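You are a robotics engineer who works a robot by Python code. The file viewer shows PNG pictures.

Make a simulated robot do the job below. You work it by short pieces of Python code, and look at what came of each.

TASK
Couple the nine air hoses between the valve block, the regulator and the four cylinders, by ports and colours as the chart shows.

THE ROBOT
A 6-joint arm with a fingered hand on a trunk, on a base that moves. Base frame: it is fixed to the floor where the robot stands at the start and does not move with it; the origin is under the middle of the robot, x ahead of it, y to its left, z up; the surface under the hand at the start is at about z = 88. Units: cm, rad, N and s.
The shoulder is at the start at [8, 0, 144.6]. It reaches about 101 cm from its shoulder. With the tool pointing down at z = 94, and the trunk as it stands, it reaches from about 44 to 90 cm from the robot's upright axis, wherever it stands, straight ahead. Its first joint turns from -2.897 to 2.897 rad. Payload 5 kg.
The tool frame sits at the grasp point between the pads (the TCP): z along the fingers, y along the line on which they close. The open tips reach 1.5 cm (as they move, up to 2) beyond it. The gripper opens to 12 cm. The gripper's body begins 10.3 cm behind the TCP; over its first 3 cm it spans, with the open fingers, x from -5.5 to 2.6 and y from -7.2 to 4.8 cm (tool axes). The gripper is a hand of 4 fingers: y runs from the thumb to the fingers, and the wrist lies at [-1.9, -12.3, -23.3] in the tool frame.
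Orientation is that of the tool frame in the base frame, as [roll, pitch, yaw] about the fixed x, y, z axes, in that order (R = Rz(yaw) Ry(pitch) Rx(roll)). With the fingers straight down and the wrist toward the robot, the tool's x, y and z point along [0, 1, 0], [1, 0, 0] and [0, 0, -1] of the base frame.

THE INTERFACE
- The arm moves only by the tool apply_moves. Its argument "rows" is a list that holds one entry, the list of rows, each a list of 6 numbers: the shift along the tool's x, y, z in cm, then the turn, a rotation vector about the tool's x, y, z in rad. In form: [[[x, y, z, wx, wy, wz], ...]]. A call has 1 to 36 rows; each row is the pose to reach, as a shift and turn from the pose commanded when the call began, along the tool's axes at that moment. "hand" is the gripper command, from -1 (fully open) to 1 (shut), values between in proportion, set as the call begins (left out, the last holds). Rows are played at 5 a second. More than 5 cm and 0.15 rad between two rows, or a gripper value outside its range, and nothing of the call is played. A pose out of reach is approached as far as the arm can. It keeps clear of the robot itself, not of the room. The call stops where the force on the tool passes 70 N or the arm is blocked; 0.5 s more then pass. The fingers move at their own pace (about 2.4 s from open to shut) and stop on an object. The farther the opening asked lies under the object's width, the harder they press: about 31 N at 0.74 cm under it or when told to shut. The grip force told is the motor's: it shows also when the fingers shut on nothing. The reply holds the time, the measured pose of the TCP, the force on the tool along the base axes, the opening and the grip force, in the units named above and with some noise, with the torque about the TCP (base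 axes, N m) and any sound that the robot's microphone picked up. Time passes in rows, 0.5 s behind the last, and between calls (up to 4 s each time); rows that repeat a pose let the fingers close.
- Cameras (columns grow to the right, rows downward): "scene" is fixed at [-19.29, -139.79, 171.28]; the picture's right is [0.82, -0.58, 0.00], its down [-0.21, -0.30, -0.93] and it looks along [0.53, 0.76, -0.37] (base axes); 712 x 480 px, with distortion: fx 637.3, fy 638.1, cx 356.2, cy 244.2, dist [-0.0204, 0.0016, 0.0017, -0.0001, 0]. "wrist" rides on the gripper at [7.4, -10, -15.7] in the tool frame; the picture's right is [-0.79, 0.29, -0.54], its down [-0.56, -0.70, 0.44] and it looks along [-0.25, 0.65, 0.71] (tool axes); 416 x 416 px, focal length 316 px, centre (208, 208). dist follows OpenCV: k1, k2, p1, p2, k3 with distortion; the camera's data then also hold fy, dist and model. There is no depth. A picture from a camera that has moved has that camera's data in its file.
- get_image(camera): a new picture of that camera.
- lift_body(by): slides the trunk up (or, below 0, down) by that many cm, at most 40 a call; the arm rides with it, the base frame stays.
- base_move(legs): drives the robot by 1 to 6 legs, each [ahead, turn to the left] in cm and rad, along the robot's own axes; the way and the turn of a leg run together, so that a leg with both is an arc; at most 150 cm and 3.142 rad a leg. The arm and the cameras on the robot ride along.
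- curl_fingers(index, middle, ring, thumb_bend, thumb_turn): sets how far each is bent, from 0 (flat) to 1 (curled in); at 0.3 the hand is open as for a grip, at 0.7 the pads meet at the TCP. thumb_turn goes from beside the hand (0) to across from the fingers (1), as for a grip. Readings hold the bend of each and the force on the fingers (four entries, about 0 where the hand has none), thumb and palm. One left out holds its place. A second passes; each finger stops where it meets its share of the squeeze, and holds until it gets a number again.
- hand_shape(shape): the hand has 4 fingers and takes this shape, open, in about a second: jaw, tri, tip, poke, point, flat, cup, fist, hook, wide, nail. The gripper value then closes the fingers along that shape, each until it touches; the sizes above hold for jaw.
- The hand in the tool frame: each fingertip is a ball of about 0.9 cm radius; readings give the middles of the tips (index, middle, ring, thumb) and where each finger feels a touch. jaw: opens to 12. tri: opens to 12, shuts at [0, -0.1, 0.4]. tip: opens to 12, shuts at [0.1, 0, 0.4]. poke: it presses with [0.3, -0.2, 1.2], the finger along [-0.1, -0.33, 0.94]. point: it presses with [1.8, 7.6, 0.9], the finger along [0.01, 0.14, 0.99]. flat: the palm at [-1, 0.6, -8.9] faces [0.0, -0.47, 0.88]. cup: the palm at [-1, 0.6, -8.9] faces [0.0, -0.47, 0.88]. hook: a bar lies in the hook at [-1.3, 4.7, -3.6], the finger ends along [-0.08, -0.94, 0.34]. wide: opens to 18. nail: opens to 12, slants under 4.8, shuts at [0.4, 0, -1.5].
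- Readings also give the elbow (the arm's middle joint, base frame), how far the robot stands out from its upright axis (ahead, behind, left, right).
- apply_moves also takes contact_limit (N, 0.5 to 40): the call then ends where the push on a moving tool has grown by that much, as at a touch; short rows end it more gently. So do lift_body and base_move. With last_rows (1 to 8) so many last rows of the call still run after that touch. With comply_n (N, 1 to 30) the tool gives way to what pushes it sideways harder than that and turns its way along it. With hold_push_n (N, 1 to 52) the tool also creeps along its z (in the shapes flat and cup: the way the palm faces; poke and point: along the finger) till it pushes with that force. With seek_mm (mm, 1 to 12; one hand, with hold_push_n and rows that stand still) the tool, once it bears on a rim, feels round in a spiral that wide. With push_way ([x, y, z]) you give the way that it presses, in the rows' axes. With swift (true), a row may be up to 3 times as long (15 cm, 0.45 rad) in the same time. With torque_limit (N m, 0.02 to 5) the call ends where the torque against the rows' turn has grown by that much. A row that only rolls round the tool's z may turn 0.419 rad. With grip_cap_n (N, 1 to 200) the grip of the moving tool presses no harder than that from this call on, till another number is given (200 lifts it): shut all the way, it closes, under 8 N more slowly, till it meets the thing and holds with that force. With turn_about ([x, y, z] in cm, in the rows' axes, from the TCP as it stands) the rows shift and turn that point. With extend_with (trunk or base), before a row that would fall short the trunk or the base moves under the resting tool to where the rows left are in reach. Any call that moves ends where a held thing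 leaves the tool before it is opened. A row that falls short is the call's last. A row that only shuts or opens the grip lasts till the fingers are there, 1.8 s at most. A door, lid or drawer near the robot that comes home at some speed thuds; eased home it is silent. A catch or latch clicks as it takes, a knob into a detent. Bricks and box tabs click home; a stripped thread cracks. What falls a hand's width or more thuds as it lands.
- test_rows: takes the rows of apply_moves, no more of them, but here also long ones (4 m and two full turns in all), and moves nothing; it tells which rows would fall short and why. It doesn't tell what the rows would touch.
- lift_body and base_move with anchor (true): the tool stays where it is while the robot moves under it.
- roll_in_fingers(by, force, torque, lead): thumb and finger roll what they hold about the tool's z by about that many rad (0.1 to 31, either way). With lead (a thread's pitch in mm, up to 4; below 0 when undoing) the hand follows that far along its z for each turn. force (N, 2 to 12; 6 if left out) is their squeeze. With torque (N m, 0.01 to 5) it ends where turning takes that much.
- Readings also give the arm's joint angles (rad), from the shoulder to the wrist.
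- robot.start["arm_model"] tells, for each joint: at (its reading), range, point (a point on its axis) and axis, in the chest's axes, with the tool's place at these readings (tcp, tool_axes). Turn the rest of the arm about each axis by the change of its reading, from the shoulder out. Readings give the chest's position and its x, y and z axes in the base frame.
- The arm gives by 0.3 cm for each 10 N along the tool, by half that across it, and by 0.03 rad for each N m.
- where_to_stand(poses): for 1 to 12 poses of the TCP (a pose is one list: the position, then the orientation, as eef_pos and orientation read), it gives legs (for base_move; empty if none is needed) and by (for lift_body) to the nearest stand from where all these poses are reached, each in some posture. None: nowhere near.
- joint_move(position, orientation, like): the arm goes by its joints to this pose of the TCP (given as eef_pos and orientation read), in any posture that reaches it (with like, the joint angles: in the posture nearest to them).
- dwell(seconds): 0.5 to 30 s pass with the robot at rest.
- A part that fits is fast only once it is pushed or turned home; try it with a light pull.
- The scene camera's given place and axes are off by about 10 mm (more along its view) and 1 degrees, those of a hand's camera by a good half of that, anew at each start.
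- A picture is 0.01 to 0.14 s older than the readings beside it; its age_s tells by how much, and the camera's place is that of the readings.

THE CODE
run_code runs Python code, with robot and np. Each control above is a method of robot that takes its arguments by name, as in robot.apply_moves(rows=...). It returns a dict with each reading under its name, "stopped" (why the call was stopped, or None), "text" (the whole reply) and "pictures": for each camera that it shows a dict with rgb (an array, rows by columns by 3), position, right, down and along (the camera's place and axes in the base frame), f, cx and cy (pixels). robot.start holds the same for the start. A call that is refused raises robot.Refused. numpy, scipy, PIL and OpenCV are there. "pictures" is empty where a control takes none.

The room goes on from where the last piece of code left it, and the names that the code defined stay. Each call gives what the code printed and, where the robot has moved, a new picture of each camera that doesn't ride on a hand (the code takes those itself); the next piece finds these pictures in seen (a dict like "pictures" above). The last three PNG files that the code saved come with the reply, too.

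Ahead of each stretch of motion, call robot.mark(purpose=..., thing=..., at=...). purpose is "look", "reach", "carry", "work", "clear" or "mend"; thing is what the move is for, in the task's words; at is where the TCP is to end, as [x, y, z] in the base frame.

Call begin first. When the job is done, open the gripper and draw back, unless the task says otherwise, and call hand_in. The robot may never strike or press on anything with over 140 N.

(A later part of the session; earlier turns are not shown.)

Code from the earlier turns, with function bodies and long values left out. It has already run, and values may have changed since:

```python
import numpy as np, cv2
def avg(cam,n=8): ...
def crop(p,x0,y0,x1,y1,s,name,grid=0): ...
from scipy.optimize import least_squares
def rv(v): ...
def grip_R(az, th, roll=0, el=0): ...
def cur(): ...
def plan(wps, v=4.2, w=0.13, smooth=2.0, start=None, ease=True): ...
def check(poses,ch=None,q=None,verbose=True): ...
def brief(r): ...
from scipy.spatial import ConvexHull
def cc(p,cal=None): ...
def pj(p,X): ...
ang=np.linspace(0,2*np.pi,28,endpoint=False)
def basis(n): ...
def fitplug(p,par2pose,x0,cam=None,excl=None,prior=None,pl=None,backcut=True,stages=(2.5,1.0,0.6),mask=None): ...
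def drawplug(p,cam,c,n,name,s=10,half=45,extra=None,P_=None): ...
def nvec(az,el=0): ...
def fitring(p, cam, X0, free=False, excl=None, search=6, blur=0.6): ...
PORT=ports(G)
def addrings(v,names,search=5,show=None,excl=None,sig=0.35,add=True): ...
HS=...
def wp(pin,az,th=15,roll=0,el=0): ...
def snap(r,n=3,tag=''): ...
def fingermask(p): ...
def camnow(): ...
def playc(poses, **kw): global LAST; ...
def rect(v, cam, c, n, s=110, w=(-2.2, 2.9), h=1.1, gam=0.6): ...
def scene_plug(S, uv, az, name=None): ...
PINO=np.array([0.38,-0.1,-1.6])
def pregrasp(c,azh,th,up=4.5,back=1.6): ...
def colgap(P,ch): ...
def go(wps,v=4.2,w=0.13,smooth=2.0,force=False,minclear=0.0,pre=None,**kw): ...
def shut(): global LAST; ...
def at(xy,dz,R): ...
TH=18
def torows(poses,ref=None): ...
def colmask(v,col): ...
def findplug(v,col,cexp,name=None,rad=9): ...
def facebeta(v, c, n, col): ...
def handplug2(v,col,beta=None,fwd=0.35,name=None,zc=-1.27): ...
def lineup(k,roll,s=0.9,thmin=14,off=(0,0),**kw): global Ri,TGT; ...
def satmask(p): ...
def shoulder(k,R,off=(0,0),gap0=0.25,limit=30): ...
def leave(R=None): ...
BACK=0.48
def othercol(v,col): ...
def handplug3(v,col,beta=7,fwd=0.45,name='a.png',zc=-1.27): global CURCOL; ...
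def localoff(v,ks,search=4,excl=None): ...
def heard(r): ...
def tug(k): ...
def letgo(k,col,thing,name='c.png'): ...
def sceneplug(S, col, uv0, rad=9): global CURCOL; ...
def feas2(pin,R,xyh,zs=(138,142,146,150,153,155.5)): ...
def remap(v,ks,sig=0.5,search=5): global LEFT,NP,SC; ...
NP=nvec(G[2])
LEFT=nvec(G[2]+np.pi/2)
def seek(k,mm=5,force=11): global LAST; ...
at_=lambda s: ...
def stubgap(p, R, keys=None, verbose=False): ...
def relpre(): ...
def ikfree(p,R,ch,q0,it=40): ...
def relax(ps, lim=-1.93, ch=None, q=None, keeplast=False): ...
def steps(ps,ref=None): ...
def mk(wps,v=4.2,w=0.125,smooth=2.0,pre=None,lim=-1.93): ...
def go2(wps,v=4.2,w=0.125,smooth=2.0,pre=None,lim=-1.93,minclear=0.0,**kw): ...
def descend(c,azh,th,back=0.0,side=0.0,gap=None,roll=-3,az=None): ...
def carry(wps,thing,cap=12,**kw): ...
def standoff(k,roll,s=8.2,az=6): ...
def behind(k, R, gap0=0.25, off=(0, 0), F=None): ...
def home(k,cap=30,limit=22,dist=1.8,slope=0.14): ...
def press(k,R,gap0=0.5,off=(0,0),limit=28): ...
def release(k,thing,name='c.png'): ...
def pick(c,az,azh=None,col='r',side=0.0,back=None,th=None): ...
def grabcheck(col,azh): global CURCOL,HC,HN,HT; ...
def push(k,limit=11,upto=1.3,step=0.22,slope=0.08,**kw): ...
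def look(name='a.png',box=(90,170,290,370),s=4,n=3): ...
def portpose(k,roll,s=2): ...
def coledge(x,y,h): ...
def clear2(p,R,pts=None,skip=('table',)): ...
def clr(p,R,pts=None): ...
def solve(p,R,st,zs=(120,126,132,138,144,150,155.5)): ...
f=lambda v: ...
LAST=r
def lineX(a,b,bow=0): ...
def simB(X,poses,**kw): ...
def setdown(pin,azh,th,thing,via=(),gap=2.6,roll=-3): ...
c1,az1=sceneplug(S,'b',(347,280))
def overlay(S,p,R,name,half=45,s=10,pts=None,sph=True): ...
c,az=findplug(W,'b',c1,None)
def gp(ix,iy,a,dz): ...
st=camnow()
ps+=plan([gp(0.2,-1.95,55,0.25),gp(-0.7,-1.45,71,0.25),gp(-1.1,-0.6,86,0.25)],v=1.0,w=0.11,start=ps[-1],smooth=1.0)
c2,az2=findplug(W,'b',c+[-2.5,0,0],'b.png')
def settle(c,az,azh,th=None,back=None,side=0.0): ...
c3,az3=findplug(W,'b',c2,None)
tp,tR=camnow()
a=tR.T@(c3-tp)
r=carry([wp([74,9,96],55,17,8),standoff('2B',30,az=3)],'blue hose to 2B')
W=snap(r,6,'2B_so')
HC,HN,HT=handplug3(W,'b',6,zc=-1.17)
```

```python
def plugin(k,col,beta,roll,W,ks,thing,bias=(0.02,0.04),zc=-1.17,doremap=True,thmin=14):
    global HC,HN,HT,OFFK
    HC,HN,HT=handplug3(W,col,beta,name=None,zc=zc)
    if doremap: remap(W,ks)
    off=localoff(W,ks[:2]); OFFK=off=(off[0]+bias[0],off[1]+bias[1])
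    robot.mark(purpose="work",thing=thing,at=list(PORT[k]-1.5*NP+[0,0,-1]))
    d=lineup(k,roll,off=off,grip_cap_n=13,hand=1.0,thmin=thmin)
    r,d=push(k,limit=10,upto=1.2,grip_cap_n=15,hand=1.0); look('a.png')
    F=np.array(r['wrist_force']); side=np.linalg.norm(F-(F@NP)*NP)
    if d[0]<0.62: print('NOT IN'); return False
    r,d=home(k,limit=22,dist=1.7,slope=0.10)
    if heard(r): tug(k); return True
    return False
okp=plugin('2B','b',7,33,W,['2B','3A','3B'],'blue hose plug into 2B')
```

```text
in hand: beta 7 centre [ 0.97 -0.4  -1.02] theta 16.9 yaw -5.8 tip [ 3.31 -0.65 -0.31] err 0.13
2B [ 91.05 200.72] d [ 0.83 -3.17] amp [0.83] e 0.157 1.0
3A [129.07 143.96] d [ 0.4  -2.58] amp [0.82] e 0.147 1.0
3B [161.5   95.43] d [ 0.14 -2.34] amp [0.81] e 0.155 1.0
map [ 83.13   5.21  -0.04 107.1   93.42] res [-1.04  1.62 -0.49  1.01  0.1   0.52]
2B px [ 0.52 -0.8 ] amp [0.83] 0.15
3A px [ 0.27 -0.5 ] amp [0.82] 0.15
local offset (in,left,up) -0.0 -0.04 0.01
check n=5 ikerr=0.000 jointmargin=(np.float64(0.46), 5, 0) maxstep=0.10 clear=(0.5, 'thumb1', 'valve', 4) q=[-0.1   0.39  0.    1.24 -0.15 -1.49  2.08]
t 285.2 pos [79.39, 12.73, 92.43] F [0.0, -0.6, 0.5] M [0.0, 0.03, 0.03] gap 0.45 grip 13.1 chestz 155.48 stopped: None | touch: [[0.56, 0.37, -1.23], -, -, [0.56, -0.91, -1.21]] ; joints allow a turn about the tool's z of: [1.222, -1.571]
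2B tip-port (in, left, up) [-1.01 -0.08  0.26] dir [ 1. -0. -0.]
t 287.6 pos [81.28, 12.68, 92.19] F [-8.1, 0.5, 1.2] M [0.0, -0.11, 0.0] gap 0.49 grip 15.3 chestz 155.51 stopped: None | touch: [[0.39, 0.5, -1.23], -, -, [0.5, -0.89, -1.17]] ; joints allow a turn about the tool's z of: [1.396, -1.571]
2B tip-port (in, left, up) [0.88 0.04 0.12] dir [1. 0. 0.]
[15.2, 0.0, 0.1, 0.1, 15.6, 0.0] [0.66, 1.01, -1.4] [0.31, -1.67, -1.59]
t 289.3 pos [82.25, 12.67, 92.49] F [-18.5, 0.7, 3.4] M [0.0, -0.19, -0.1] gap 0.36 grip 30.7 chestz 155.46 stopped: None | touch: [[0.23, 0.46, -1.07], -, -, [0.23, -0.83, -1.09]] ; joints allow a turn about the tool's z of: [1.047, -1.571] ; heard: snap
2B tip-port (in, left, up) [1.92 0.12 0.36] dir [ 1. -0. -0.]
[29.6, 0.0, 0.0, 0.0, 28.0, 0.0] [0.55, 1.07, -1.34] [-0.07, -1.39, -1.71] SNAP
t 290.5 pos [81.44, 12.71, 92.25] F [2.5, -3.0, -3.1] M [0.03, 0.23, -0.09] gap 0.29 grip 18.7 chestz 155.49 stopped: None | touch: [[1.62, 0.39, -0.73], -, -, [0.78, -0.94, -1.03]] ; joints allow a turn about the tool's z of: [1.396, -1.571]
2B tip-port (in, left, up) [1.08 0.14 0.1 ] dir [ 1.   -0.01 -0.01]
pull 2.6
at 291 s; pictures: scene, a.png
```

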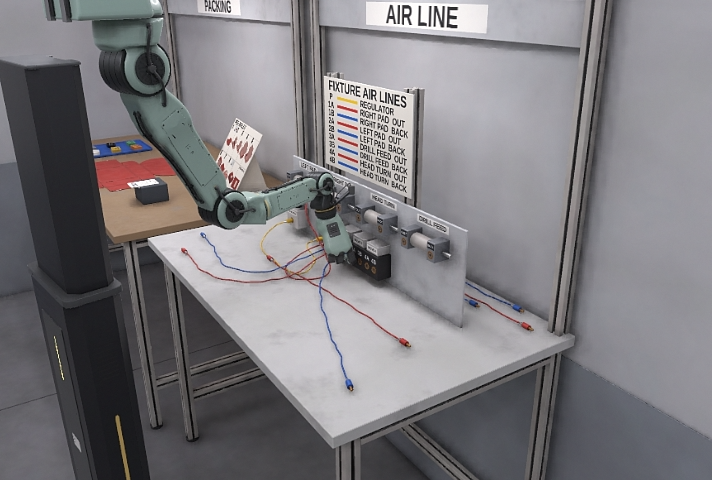

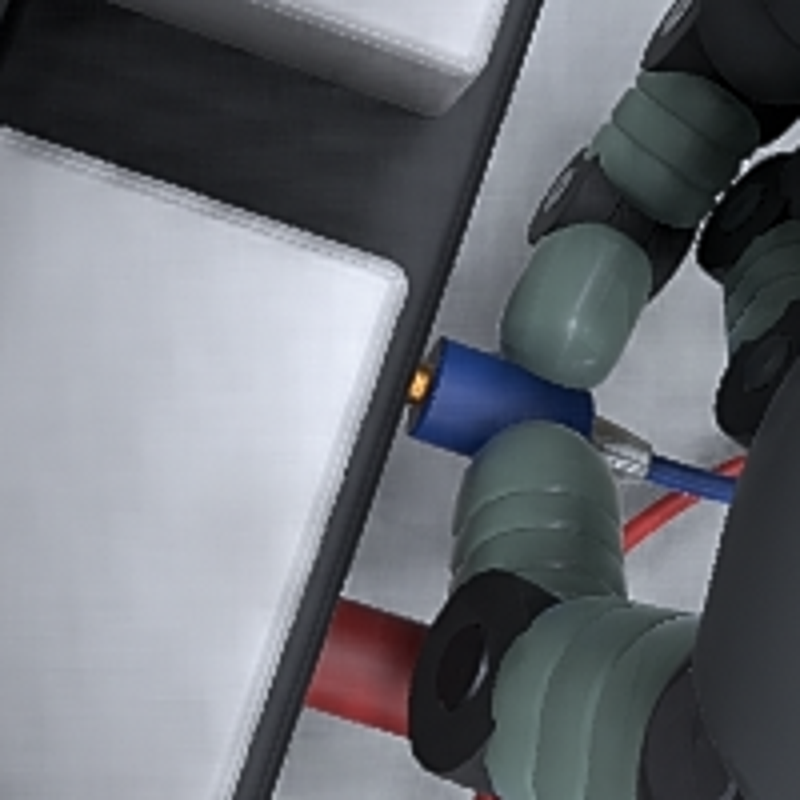

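```python
Wd=release('2B','blue hose at 2B')
S=avg('scene',6); c1,az1=sceneplug(S,'b',(350,385))
st=tuple(LAST['robot x, y, heading'])
for a in (az1,az1+8,az1+14): print(a,(lambda f:f[:3] if f else None)(feas2(np.r_[c1[:2],89],grip_R(a,TH,-3),st,zs=(155.5,))))
azh=az1+5; pg=pregrasp(c1,azh,TH,4.5,1.5)
wps=[wp([72,6,100],-12,18,22),wp([56,-22,99],-65,18,5),pg]; ps,ok,worst=mk(wps)
```

```text
lean max 0.0 last 0.0
t 292.0 pos [78.93, 11.56, 94.76] F [0.2, -0.1, -0.8] M [0.02, 0.0, 0.0] gap 2.74 grip 0.0 chestz 155.57 stopped: None | joints allow a turn about the tool's z of: [1.222, -1.571]
scene plug [ 48.05 -40.51] az -112 cost 5.5
-111.65961966654032 (0.11, 155.5, array([ 0.86,  0.55,  0.  ,  0.7 , -0.5 , -1.83,  2.89]))
-103.65961966654032 (0.18, 155.5, array([ 0.84,  0.47,  0.  ,  0.84, -0.56, -1.82,  2.76]))
-97.65961966654032 (0.2, 155.5, array([ 0.83,  0.42,  0.  ,  0.93, -0.61, -1.8 ,  2.66]))
lean max 0.17 last 0.15
check n=18 ikerr=0.000 jointmargin=(np.float64(0.07), 5, 7) maxstep=0.13 clear=(4.4, 'indexD', 'table', 17) q=[ 0.78  0.32  0.    1.23 -0.56 -1.93  2.72]
stub (4.9, '2B', 'plug', 'thumb1')
at 292 s; pictures: scene, c.png
```

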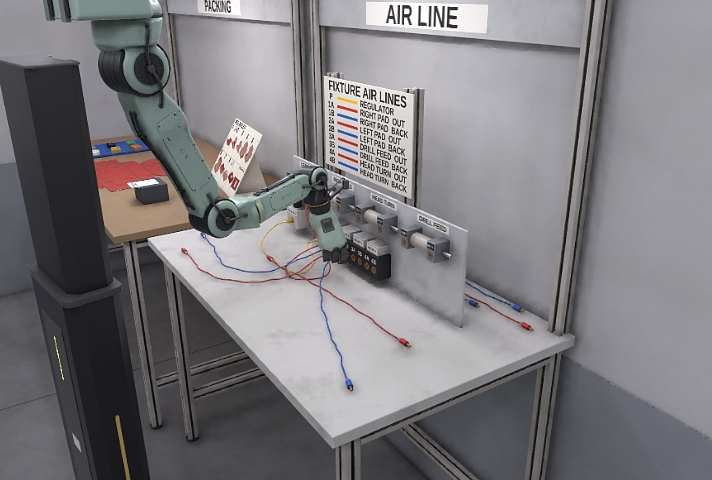

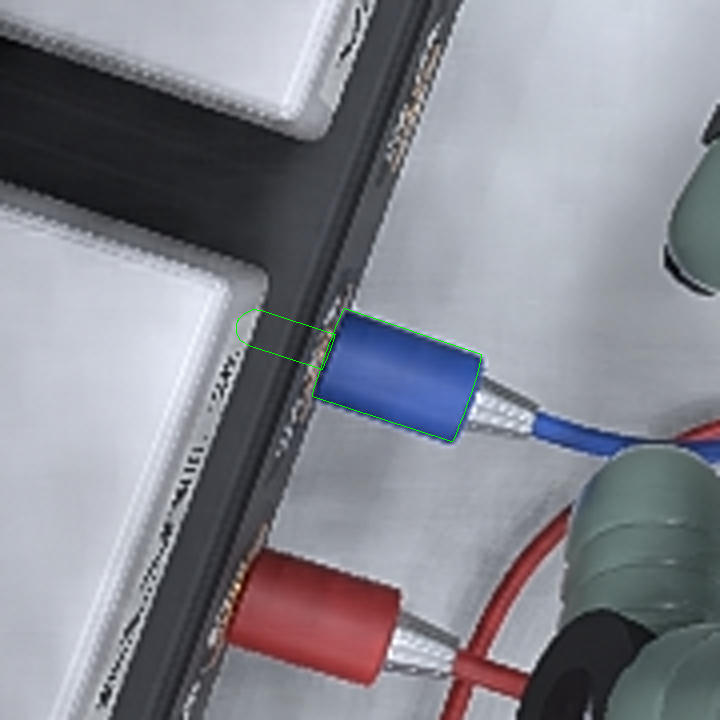

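```python
robot.mark(purpose="reach",thing="blue hose of 2B, other plug",at=[c1[0],c1[1],87.5])
r=go2(wps)
W=snap(r,3,'b2b2'); CURCOL='b'; c,az=findplug(W,'b',c1,'b.png'); print(c,az)
if np.linalg.norm(c[:2]-c1[:2])<1.2 and abs(az-az1)<10:
    r=pick(c,az,azh=max(az+3,-108),col='b')
```

```text
lean max 0.17 last 0.15
check n=18 ikerr=0.000 jointmargin=(np.float64(0.07), 5, 7) maxstep=0.13 clear=(4.4, 'indexD', 'table', 17) q=[ 0.78  0.32  0.    1.23 -0.56 -1.93  2.72]
stub (4.9, '2B', 'plug', 'thumb1')
t 295.9 pos [49.08, -38.08, 91.42] F [0.8, -0.9, 0.6] M [0.0, -0.02, -0.04] gap 2.73 grip 0.0 chestz 155.57 stopped: None | joints allow a turn about the tool's z of: [0.349, -5.585]
plug [ 47.93 -40.58  88.77] az -111.8 err 0.087
[ 47.93 -40.58  88.77] -111.75627677328393
lean max 0.0 last 0.0
check n=10 ikerr=0.000 jointmargin=(np.float64(0.09), 5, 0) maxstep=0.16 clear=(-0.6, 'thumb1', 'table', 9) q=[ 0.84  0.54  0.    0.69 -0.52 -1.79  2.86]
t 298.9 pos [47.84, -40.07, 87.54] F [1.2, -0.2, 1.5] M [-0.05, 0.03, -0.01] gap 2.73 grip 0.1 chestz 155.57 stopped: stopped in row 9: the force on the tool changed by as much as was asked; the commanded pose now lies on the row's line, as far along as the tool got | touch: [-, -, -, [-0.32, -2.58, -0.66]] ; joints allow a turn about the tool's z of: [0.175, -5.585] ; stopped in row 9: the force on the tool changed by as much as was asked; the commanded pose now lies on the row's line, as far along as the tool got
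tips [ 45.67 -39.45  89.28] [ 50.25 -40.76  89.27] want [ 48.1  -40.13  88.98]
at 299 s; pictures: scene, b.png, c.png
```

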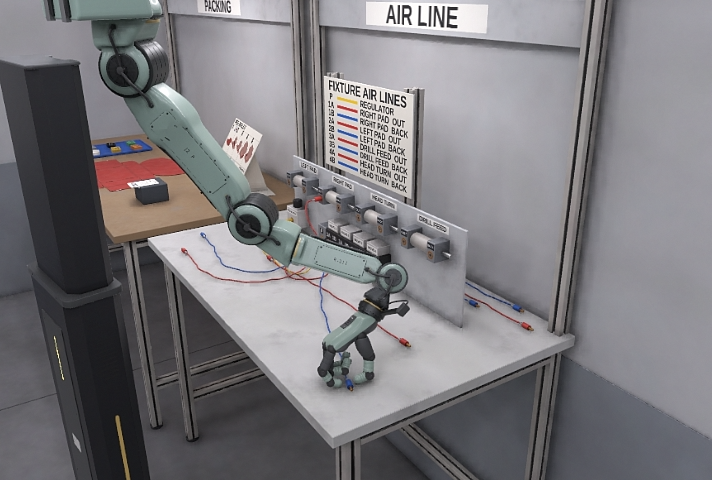

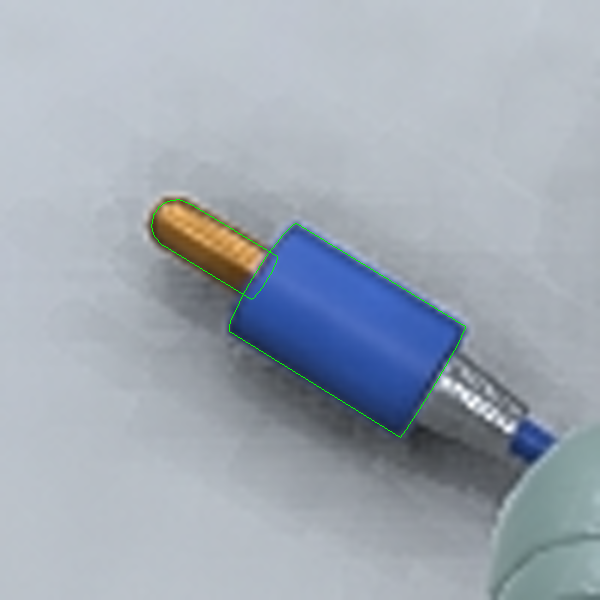

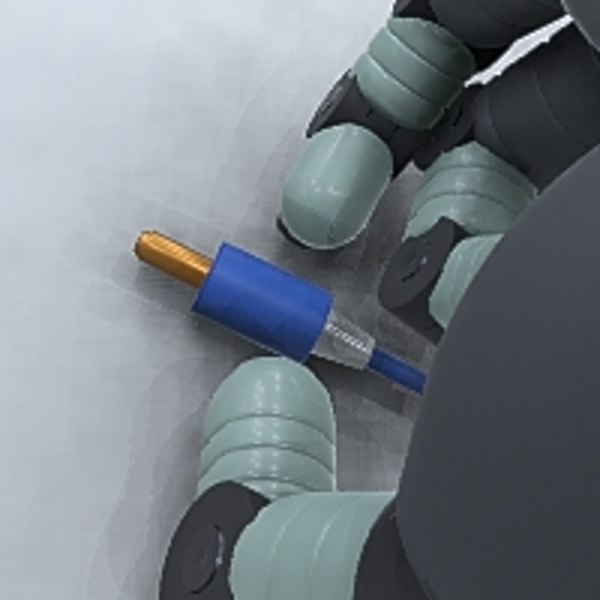

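```python
okg=grabcheck('b',az); print(okg)
if okg:
    p,R=cur(); robot.mark(purpose="carry",thing="blue hose to LEFT PAD BACK",at=list(standoff('LPb',28,az=3)[0]))
    r=go2([(p+[0.4,1,3.5],R),wp([54,-22,101],-68,18,3),wp([57,6,108],-22,18,15),wp([63,33,109],3,18,26),standoff('LPb',28,az=3)],pre=[(p+[0,0,0.6],R)],grip_cap_n=12,hand=1.0,minclear=-1)
    W=snap(r,6,'LPb_so'); HC,HN,HT=handplug3(W,'b',6,zc=-1.17); addrings(W,['LPb','RPb'],show='b.png',add=False,search=7)
```

```text
t 301.4 pos [48.01, -40.15, 87.43] F [-0.3, 0.2, 2.8] M [-0.02, -0.03, -0.01] gap 0.74 grip 5.1 chestz 155.57 stopped: None | mean force: [-0.22, -0.03, 4.43] ; touch: [[0.47, 0.4, -1.24], -, -, [0.17, -1.08, -1.3]] ; joints allow a turn about the tool's z of: [0.175, -5.585]
[[0.47, 1.09, -1.51], [-1.04, -0.21, -6.73], [-3.23, -0.53, -7.57], [0.33, -1.77, -1.73]] [5.1, 0.0, 0.0, 0.0, 5.0, 0.1]
in hand: beta 3 centre [ 0.71 -0.32 -1.12] theta 19.7 yaw -1.2 tip [ 3.03 -0.37 -0.29] err 0.077
plug [ 47.92 -40.73  88.77] az -106.2 err 0.11
table fit in tool [ 0.72 -0.36 -1.19] [ 0.95 -0.03  0.32]
True
lean max 0.29 last 0.0
lean max 0.29 last 0.0
check n=29 ikerr=0.000 jointmargin=(np.float64(0.07), 5, 2) maxstep=0.30 clear=(0.6, 'thumb1', 'table', 0) q=[-0.59  0.62  0.    1.28 -0.28 -1.81  2.29]
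stub (3.8, 'RPo', 'hose', 'indexP')
t 307.8 pos [76.34, 39.63, 107.12] F [0.4, 0.4, 0.7] M [-0.02, -0.03, 0.02] gap 0.47 grip 12.0 chestz 155.57 stopped: None | touch: [[0.35, 0.36, -1.3], -, -, [0.27, -0.98, -1.47]] ; joints allow a turn about the tool's z of: [0.873, -5.061]
in hand: beta 6 centre [ 0.77 -0.45 -1.06] theta 16.0 yaw -1.4 tip [ 3.13 -0.51 -0.38] err 0.133
LPb [ 92.14 203.43] d [1.13 1.93] amp [0.73] e 0.065 1.0
RPb none
at 308 s; pictures: scene, c.png, a.png, b.png
```

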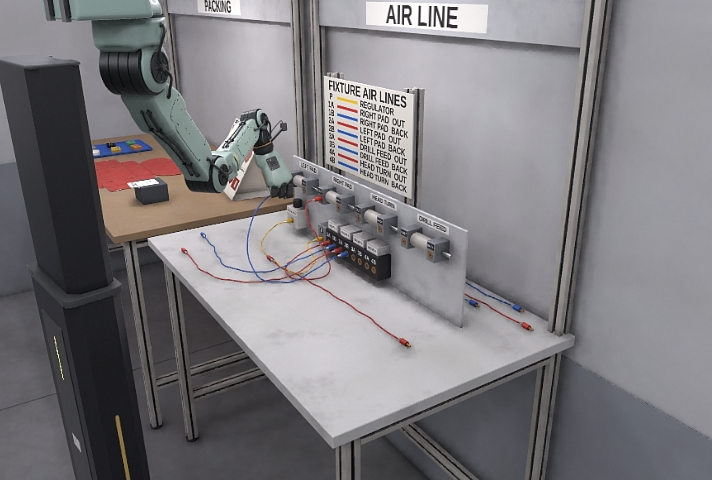

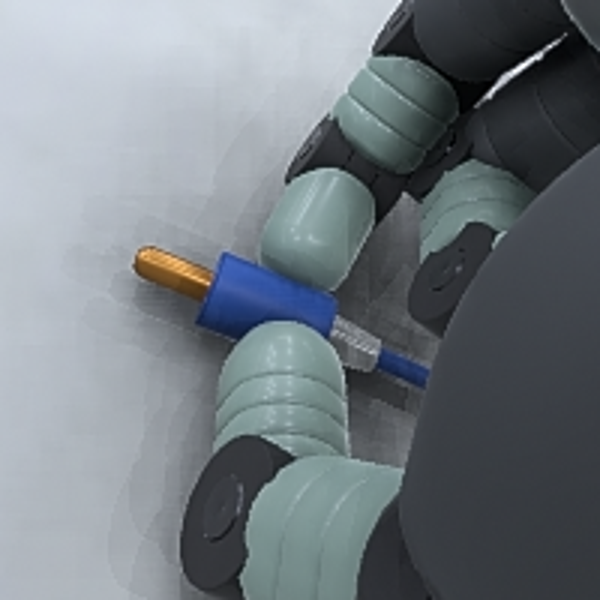

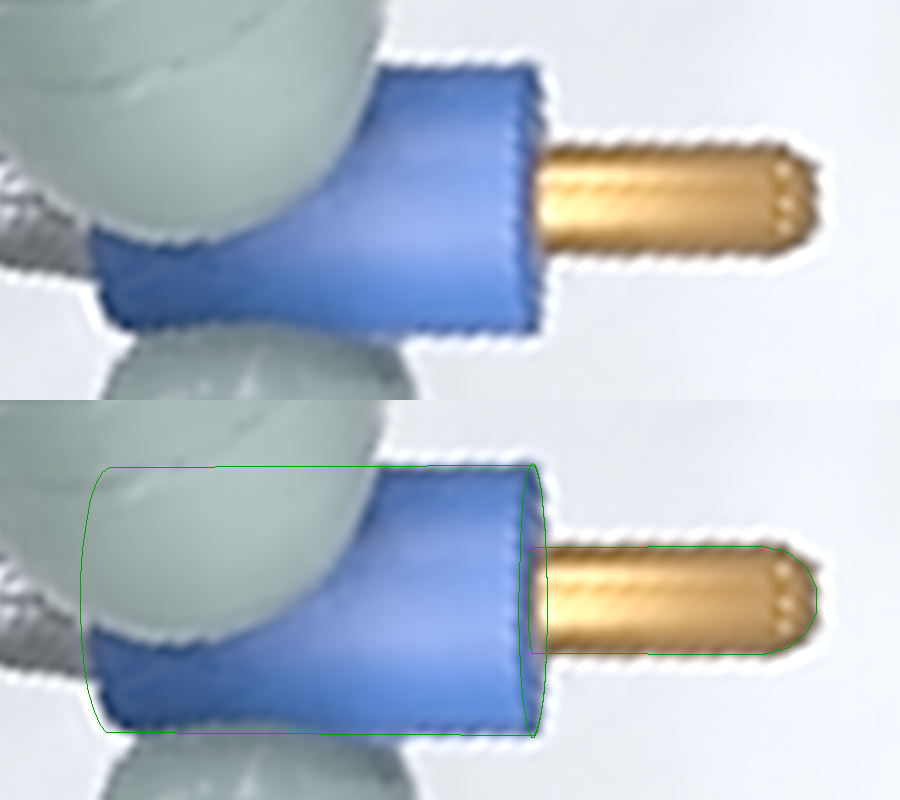

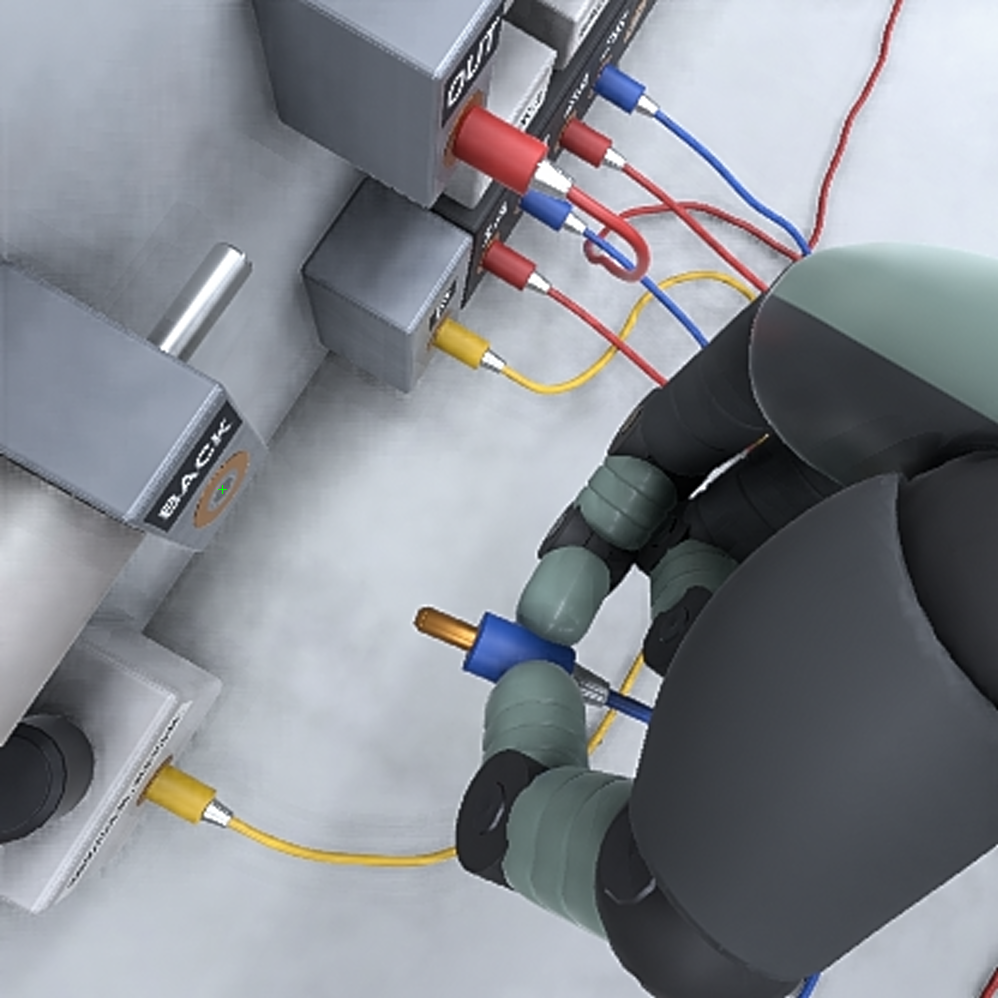

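```python
def plugpx(v,k,col):
    global CURCOL; CURCOL=col; cam=cc(v); P0=PORT[k]-0.04*NP
    pp=lambda x:(lambda n:(P0+x[0]*cam['right']+x[1]*cam['down']-1.07*n,n))(rv([0,0,x[2]])@NP)
    a,b=basis(NP); circ=np.outer(np.cos(ang),a)+np.outer(np.sin(ang),b); uv=pj(cam,np.vstack([P0+NP*s+circ*1.1 for s in(-0.25,1.6)])); ex=np.zeros((416,416),np.uint8); cv2.fillConvexPoly(ex,uv[ConvexHull(uv).vertices].round().astype(np.int32),1)
    x,e=fitplug(v,pp,np.zeros(3),cam=cam,excl=(ex>0)|fingermask(v),stages=(2.0,0.8)); c,n=pp(x); drawplug(v,cam,c,n,'c.png',s=8,half=40); print(k,x,e); return pj(cam,c)[0],PORT[k]-1.11*NP
def off3(v,rings,plugs=(),search=6):
    cam=cc(v); obs=[(fitring(v,cam,PORT[k],excl=fingermask(v),search=search)[0],PORT[k],0.3) for k in rings]+[plugpx(v,k,c)+(0.6,) for k,c in plugs]
    f=lambda d:np.r_[np.concatenate([(pj(cam,X+d)[0]-u)/s for u,X,s in obs]),d/0.3]
    o=least_squares(f,np.zeros(3)); d=o.x; print('3d offset (in,left,up)',round(d@NP,2),round(d@LEFT,2),round(d[2],2),'res',o.fun.round(1)); return d
d=off3(W,['LPb'],[('RPo','r')]); localoff(W,['LPb'])
```

```text
RPo [0.01 0.13 0.03] 0.10282159830599365
3d offset (in,left,up) -0.09 0.06 -0.05 res [-0.2 -0.2  0.4  0.3 -0.3  0.2 -0.2]
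LPb px [1.13 1.93] amp [0.73] 0.06
local offset (in,left,up) -0.11 0.06 -0.01
at 308 s; pictures: c.png
```

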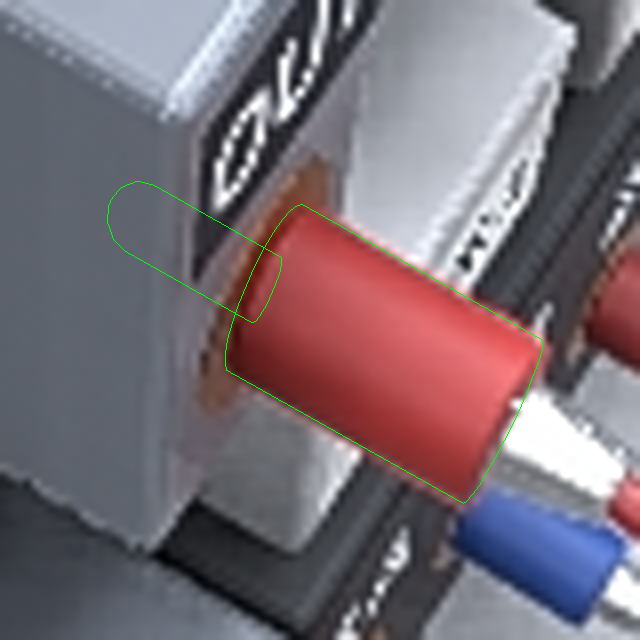

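```python
okp=plugin('LPb','b',5,29,W,['LPb'],'blue hose plug into LEFT PAD BACK',bias=(0.0,0.08),doremap=False)
```

```text
in hand: beta 5 centre [ 0.77 -0.44 -1.06] theta 16.9 yaw -0.9 tip [ 3.12 -0.49 -0.34] err 0.132
LPb px [1.13 1.93] amp [0.73] 0.06
local offset (in,left,up) -0.11 0.06 -0.01
check n=4 ikerr=0.000 jointmargin=(np.float64(0.22), 5, 0) maxstep=0.12 clear=(1.1, 'indexD', 'barrel', 3) q=[-0.53  0.79  0.    0.94 -0.27 -1.65  2.4 ]
t 308.9 pos [80.96, 39.55, 105.95] F [1.0, -0.4, -0.8] M [0.03, 0.01, -0.01] gap 0.46 grip 5.8 chestz 155.57 stopped: None | touch: [[0.46, 0.39, -1.16], -, -, [0.31, -0.85, -1.41]] ; joints allow a turn about the tool's z of: [0.698, -5.061]
LPb tip-port (in, left, up) [-0.94  0.12  0.18] dir [1.   0.01 0.  ]
t 311.4 pos [82.64, 39.37, 106.17] F [-5.4, 0.8, -0.1] M [-0.02, -0.05, 0.0] gap 0.45 grip 15.0 chestz 155.5 stopped: None | touch: [[0.33, 0.3, -1.05], -, -, [0.47, -0.89, -1.06]] ; joints allow a turn about the tool's z of: [0.698, -4.538]
LPb tip-port (in, left, up) [ 0.83 -0.03  0.28] dir [ 1. -0.  0.]
[12.7, 0.0, 0.0, 0.0, 13.7, 0.1] [0.51, 0.96, -1.31] [0.36, -1.56, -1.69]
t 313.4 pos [83.53, 39.55, 106.34] F [-18.7, 1.8, -0.3] M [0.03, -0.15, -0.16] gap 0.26 grip 30.1 chestz 155.63 stopped: None | touch: [[0.35, 0.4, -1.01], -, -, [0.24, -0.77, -1.05]] ; joints allow a turn about the tool's z of: [0.698, -4.189] ; heard: snap
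LPb tip-port (in, left, up) [1.74 0.05 0.44] dir [ 1. -0. -0.]
[30.5, 0.0, 0.0, 0.1, 28.1, 0.1] [0.51, 0.96, -1.31] [0.03, -1.64, -1.71] SNAP
t 314.5 pos [83.13, 39.34, 106.29] F [7.9, 1.6, 0.0] M [-0.02, 0.08, 0.05] gap 0.2 grip 18.4 chestz 155.31 stopped: None | touch: [[0.36, 0.31, -0.95], -, -, [0.4, -0.9, -1.2]] ; joints allow a turn about the tool's z of: [0.698, -4.712]
LPb tip-port (in, left, up) [1.35 0.   0.49] dir [ 1. -0.  0.]
pull 7.8
at 315 s; pictures: scene, a.png
```

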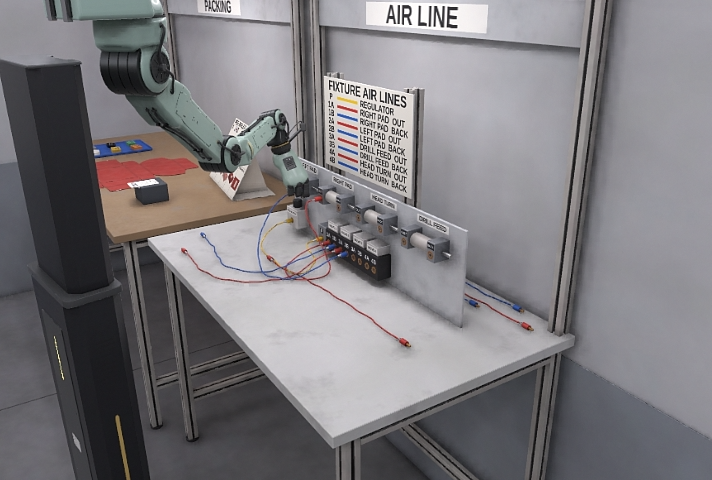

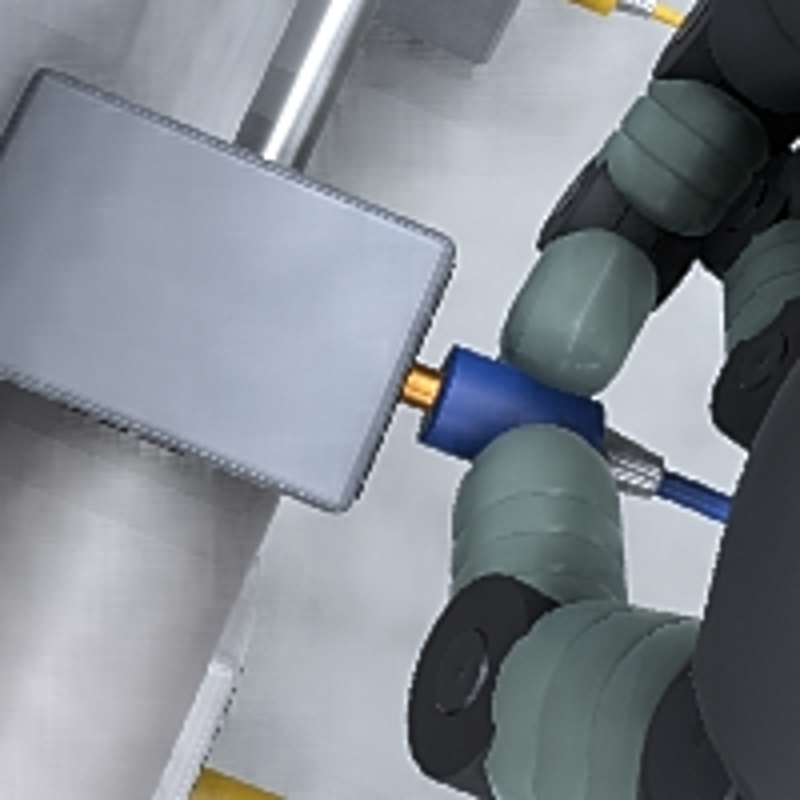

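```python
Wd=release('LPb','blue hose at LEFT PAD BACK')
S=avg('scene',6); c1,az1=sceneplug(S,'r',(185,251)); cb,azb=sceneplug(S,'b',(203,235)); crop(S,160,190,380,320,5,'a.png',20)
st=tuple(LAST['robot x, y, heading'])
for z in (148,145,142,139):
    print(z,[(lambda f:f[0] if f else None)(feas2(p,R,st,zs=(z,))) for p,R in [(np.r_[c1[:2],89],grip_R(90,TH,-3)),(np.r_[c1[:2],94],grip_R(90,TH,-3)),portpose('LPo',30,1.5),portpose('LPo',30,8),portpose('LPo',40,1.5),portpose('LPo',40,8),(np.r_[cb[:2],89],grip_R(85,TH,-3))]])
```

```text
lean max 0.0 last 0.0
t 316.1 pos [80.05, 38.32, 108.69] F [0.2, -0.6, -0.1] M [-0.01, 0.0, 0.02] gap 2.89 grip 0.0 chestz 155.41 stopped: None | joints allow a turn about the tool's z of: [0.698, -5.061]
scene plug [47.06 55.85] az -104 cost 3.1
scene plug [57.98 66.  ] az -110 cost 21.3
148 [0.77, 0.65, 0.05, 0.23, 0.38, 0.27, 0.25]
145 [0.62, 0.58, 0.15, 0.16, 0.36, 0.2, 0.4]
142 [0.43, 0.45, 0.22, 0.1, 0.3, 0.14, 0.52]
139 [0.24, 0.28, 0.24, 0.05, 0.24, 0.08, 0.61]
at 316 s; pictures: scene, c.png, a.png
```

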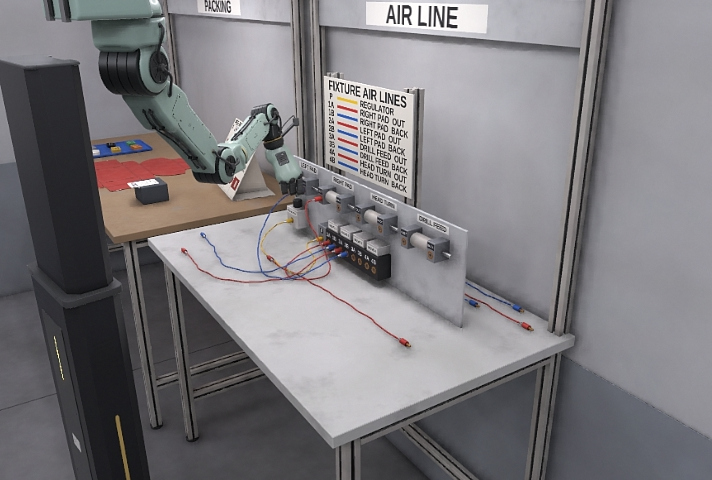

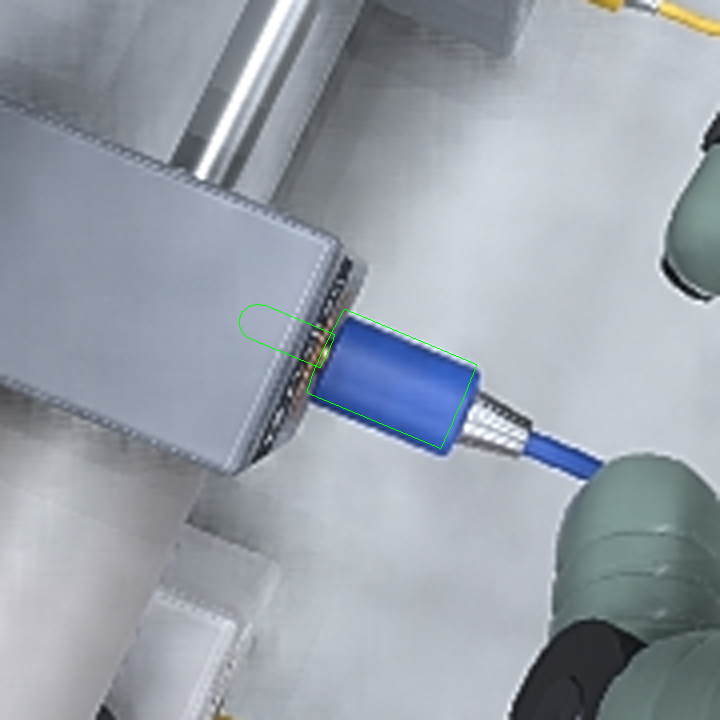

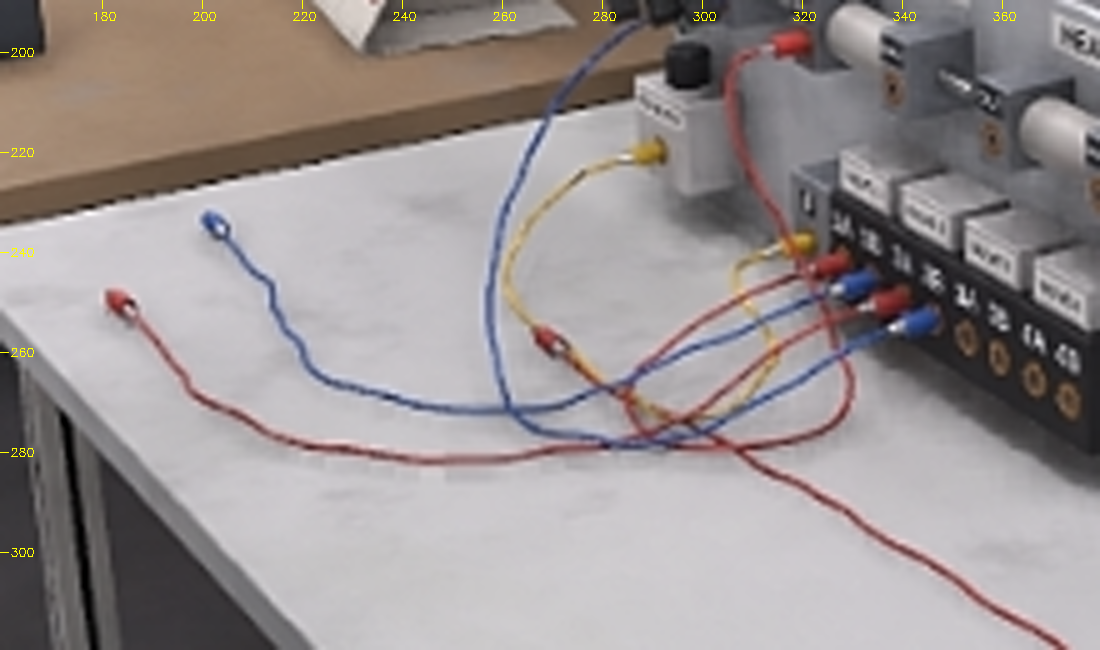

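```python
az1=az1+180 if az1<0 else az1
pg=pregrasp(c1,82,TH,4.5,1.5)
robot.mark(purpose="reach",thing="red hose of 2A, other plug",at=[c1[0],c1[1],87.5])
r=go2([wp([70,43,112],18,18,20),(pg[0]+[0,0,8.4],pg[1])])
r=robot.lift_body(by=-8.4); LAST=r; brief(r)
W=snap(r,3,'r1a'); CURCOL='r'; c,az=findplug(W,'r',c1,'b.png'); print(c,az)
if np.linalg.norm(c[:2]-c1[:2])<1.5 and abs(az-82)<20:
    r=pick(c,az,col='r')
```

```text
lean max 0.0 last 0.0
check n=14 ikerr=0.000 jointmargin=(np.float64(0.1), 5, 2) maxstep=0.09 clear=(5.8, 'indexD', 'barrel', 0) q=[-1.24  0.21  0.    1.6  -0.67 -1.46  1.54]
stub (4.2, 'LPb', 'hose', 'indexD')
t 319.3 pos [46.66, 52.99, 100.03] F [-0.7, 0.1, -0.3] M [-0.02, 0.01, 0.0] gap 2.74 grip 0.1 chestz 155.41 stopped: None | joints allow a turn about the tool's z of: [1.396, -4.189]
t 320.9 pos [46.6, 52.99, 91.87] F [0.2, -0.2, -0.6] M [0.02, 0.0, -0.04] gap 2.74 grip 0.0 chestz 147.0 stopped: None | 
plug [47.   55.76 88.77] az 88.0 err 0.087
[47.   55.76 88.77] 88.03381593684155
lean max 0.0 last 0.0
check n=10 ikerr=0.000 jointmargin=(np.float64(0.59), 5, 0) maxstep=0.05 clear=(-0.6, 'thumb1', 'table', 9) q=[-1.22  0.23  0.    1.43 -0.65 -1.27  1.54]
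t 323.9 pos [47.2, 55.45, 87.59] F [0.5, 0.2, 1.0] M [-0.02, 0.01, 0.0] gap 2.74 grip 0.1 chestz 147.0 stopped: stopped in row 8: the force on the tool changed by as much as was asked; the commanded pose now lies on the row's line, as far along as the tool got | touch: [-, -, -, [-0.31, -2.62, -0.71]] ; joints allow a turn about the tool's z of: [1.745, -4.014] ; stopped in row 8: the force on the tool changed by as much as was asked; the commanded pose now lies on the row's line, as far along as the tool got
tips [49.4  55.09 89.25] [44.74 55.08 89.29] want [46.98 55.29 88.98]
at 324 s; pictures: scene, b.png, c.png
```

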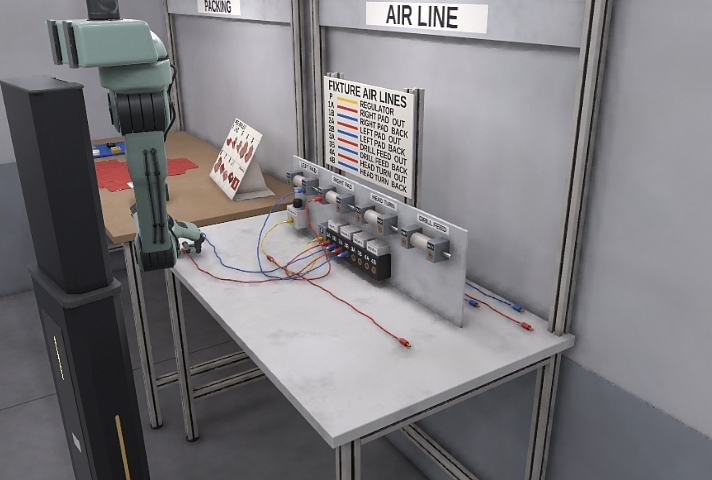

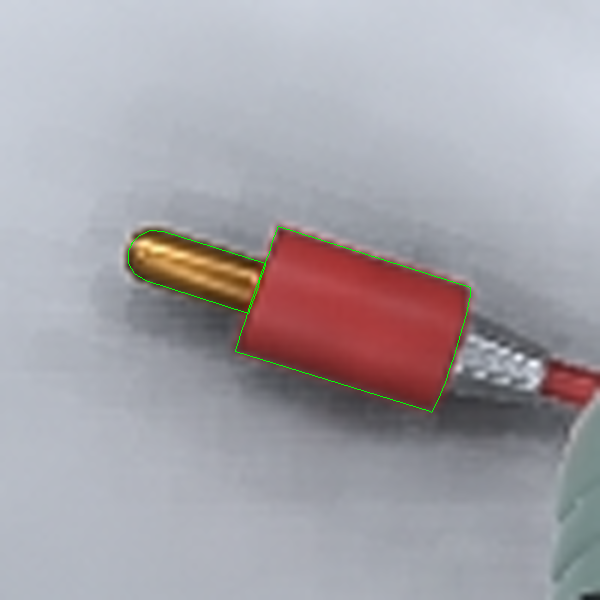

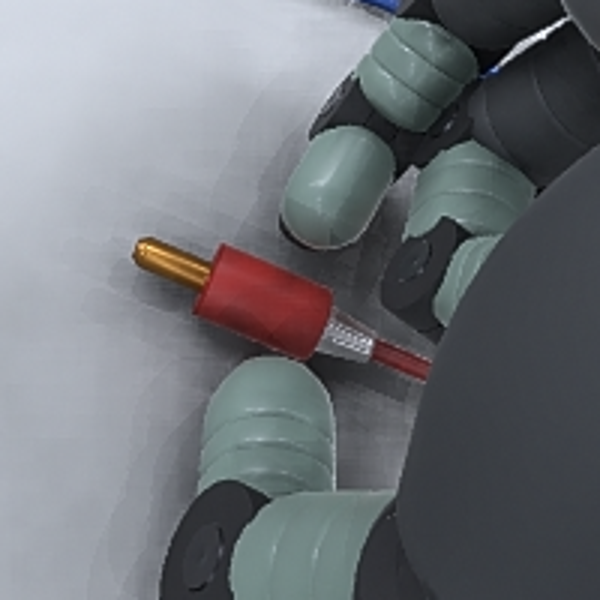

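```python
okg=grabcheck('r',az); print(okg)
if okg:
    r=carry([wp([54,56,102],58,18,12),wp([66,53,108],18,17,30),standoff('LPo',36,az=3)],'red hose to LEFT PAD OUT')
    W=snap(r,6,'LPo_so'); HC,HN,HT=handplug3(W,'r',6,zc=-1.17); addrings(W,['LPo'],show='b.png',add=False,search=7); d=off3(W,['LPo'],[('LPb','b')])
```

```text
t 326.5 pos [47.22, 55.44, 87.53] F [-0.8, -0.7, 4.4] M [-0.01, 0.04, 0.0] gap 0.76 grip 5.2 chestz 147.0 stopped: None | mean force: [-0.13, -0.39, 4.09] ; touch: [[0.48, 0.42, -1.34], -, -, [-0.04, -1.31, -1.29]] ; joints allow a turn about the tool's z of: [1.745, -4.014]
[[0.54, 1.05, -1.35], [-1.18, -0.4, -6.79], [-3.32, -0.7, -7.59], [0.31, -1.71, -1.73]] [4.7, 0.0, 0.0, 0.0, 6.2, 0.0]
in hand: beta 3 centre [ 0.78 -0.34 -1.08] theta 19.7 yaw -1.9 tip [ 3.09 -0.42 -0.24] err 0.114
plug [46.78 55.75 88.77] az 90.6 err 0.117
table fit in tool [ 0.76 -0.36 -1.1 ] [ 0.95 -0.05  0.31]
True
lean max 0.02 last 0.0
check n=17 ikerr=0.000 jointmargin=(np.float64(0.08), 5, 11) maxstep=0.09 clear=(0.7, 'thumb1', 'table', 0) q=[-0.68  0.85  0.    1.1  -0.18 -1.8   2.42]
stub (3.7, 'LPb', 'hose', 'indexP')
t 330.4 pos [77.0, 51.2, 106.58] F [-0.6, 0.3, -0.5] M [-0.05, 0.04, 0.03] gap 0.48 grip 12.3 chestz 147.0 stopped: None | touch: [[0.37, 0.35, -1.12], -, -, [0.51, -0.91, -1.2]] ; joints allow a turn about the tool's z of: [0.698, -5.061]
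in hand: beta 6 centre [ 0.84 -0.41 -1.03] theta 15.6 yaw -1.2 tip [ 3.21 -0.46 -0.37] err 0.16
LPo [ 94.29 198.76] d [-1.51  0.83] amp [0.76] e 0.087 1.0
LPb [ 0.07  0.   -0.02] 0.09643075354241742
3d offset (in,left,up) -0.01 0.07 0.15 res [ 0.8  0.6 -1.8 -1.3 -0.   0.2  0.5]
at 331 s; pictures: scene, a.png, b.png, c.png
```

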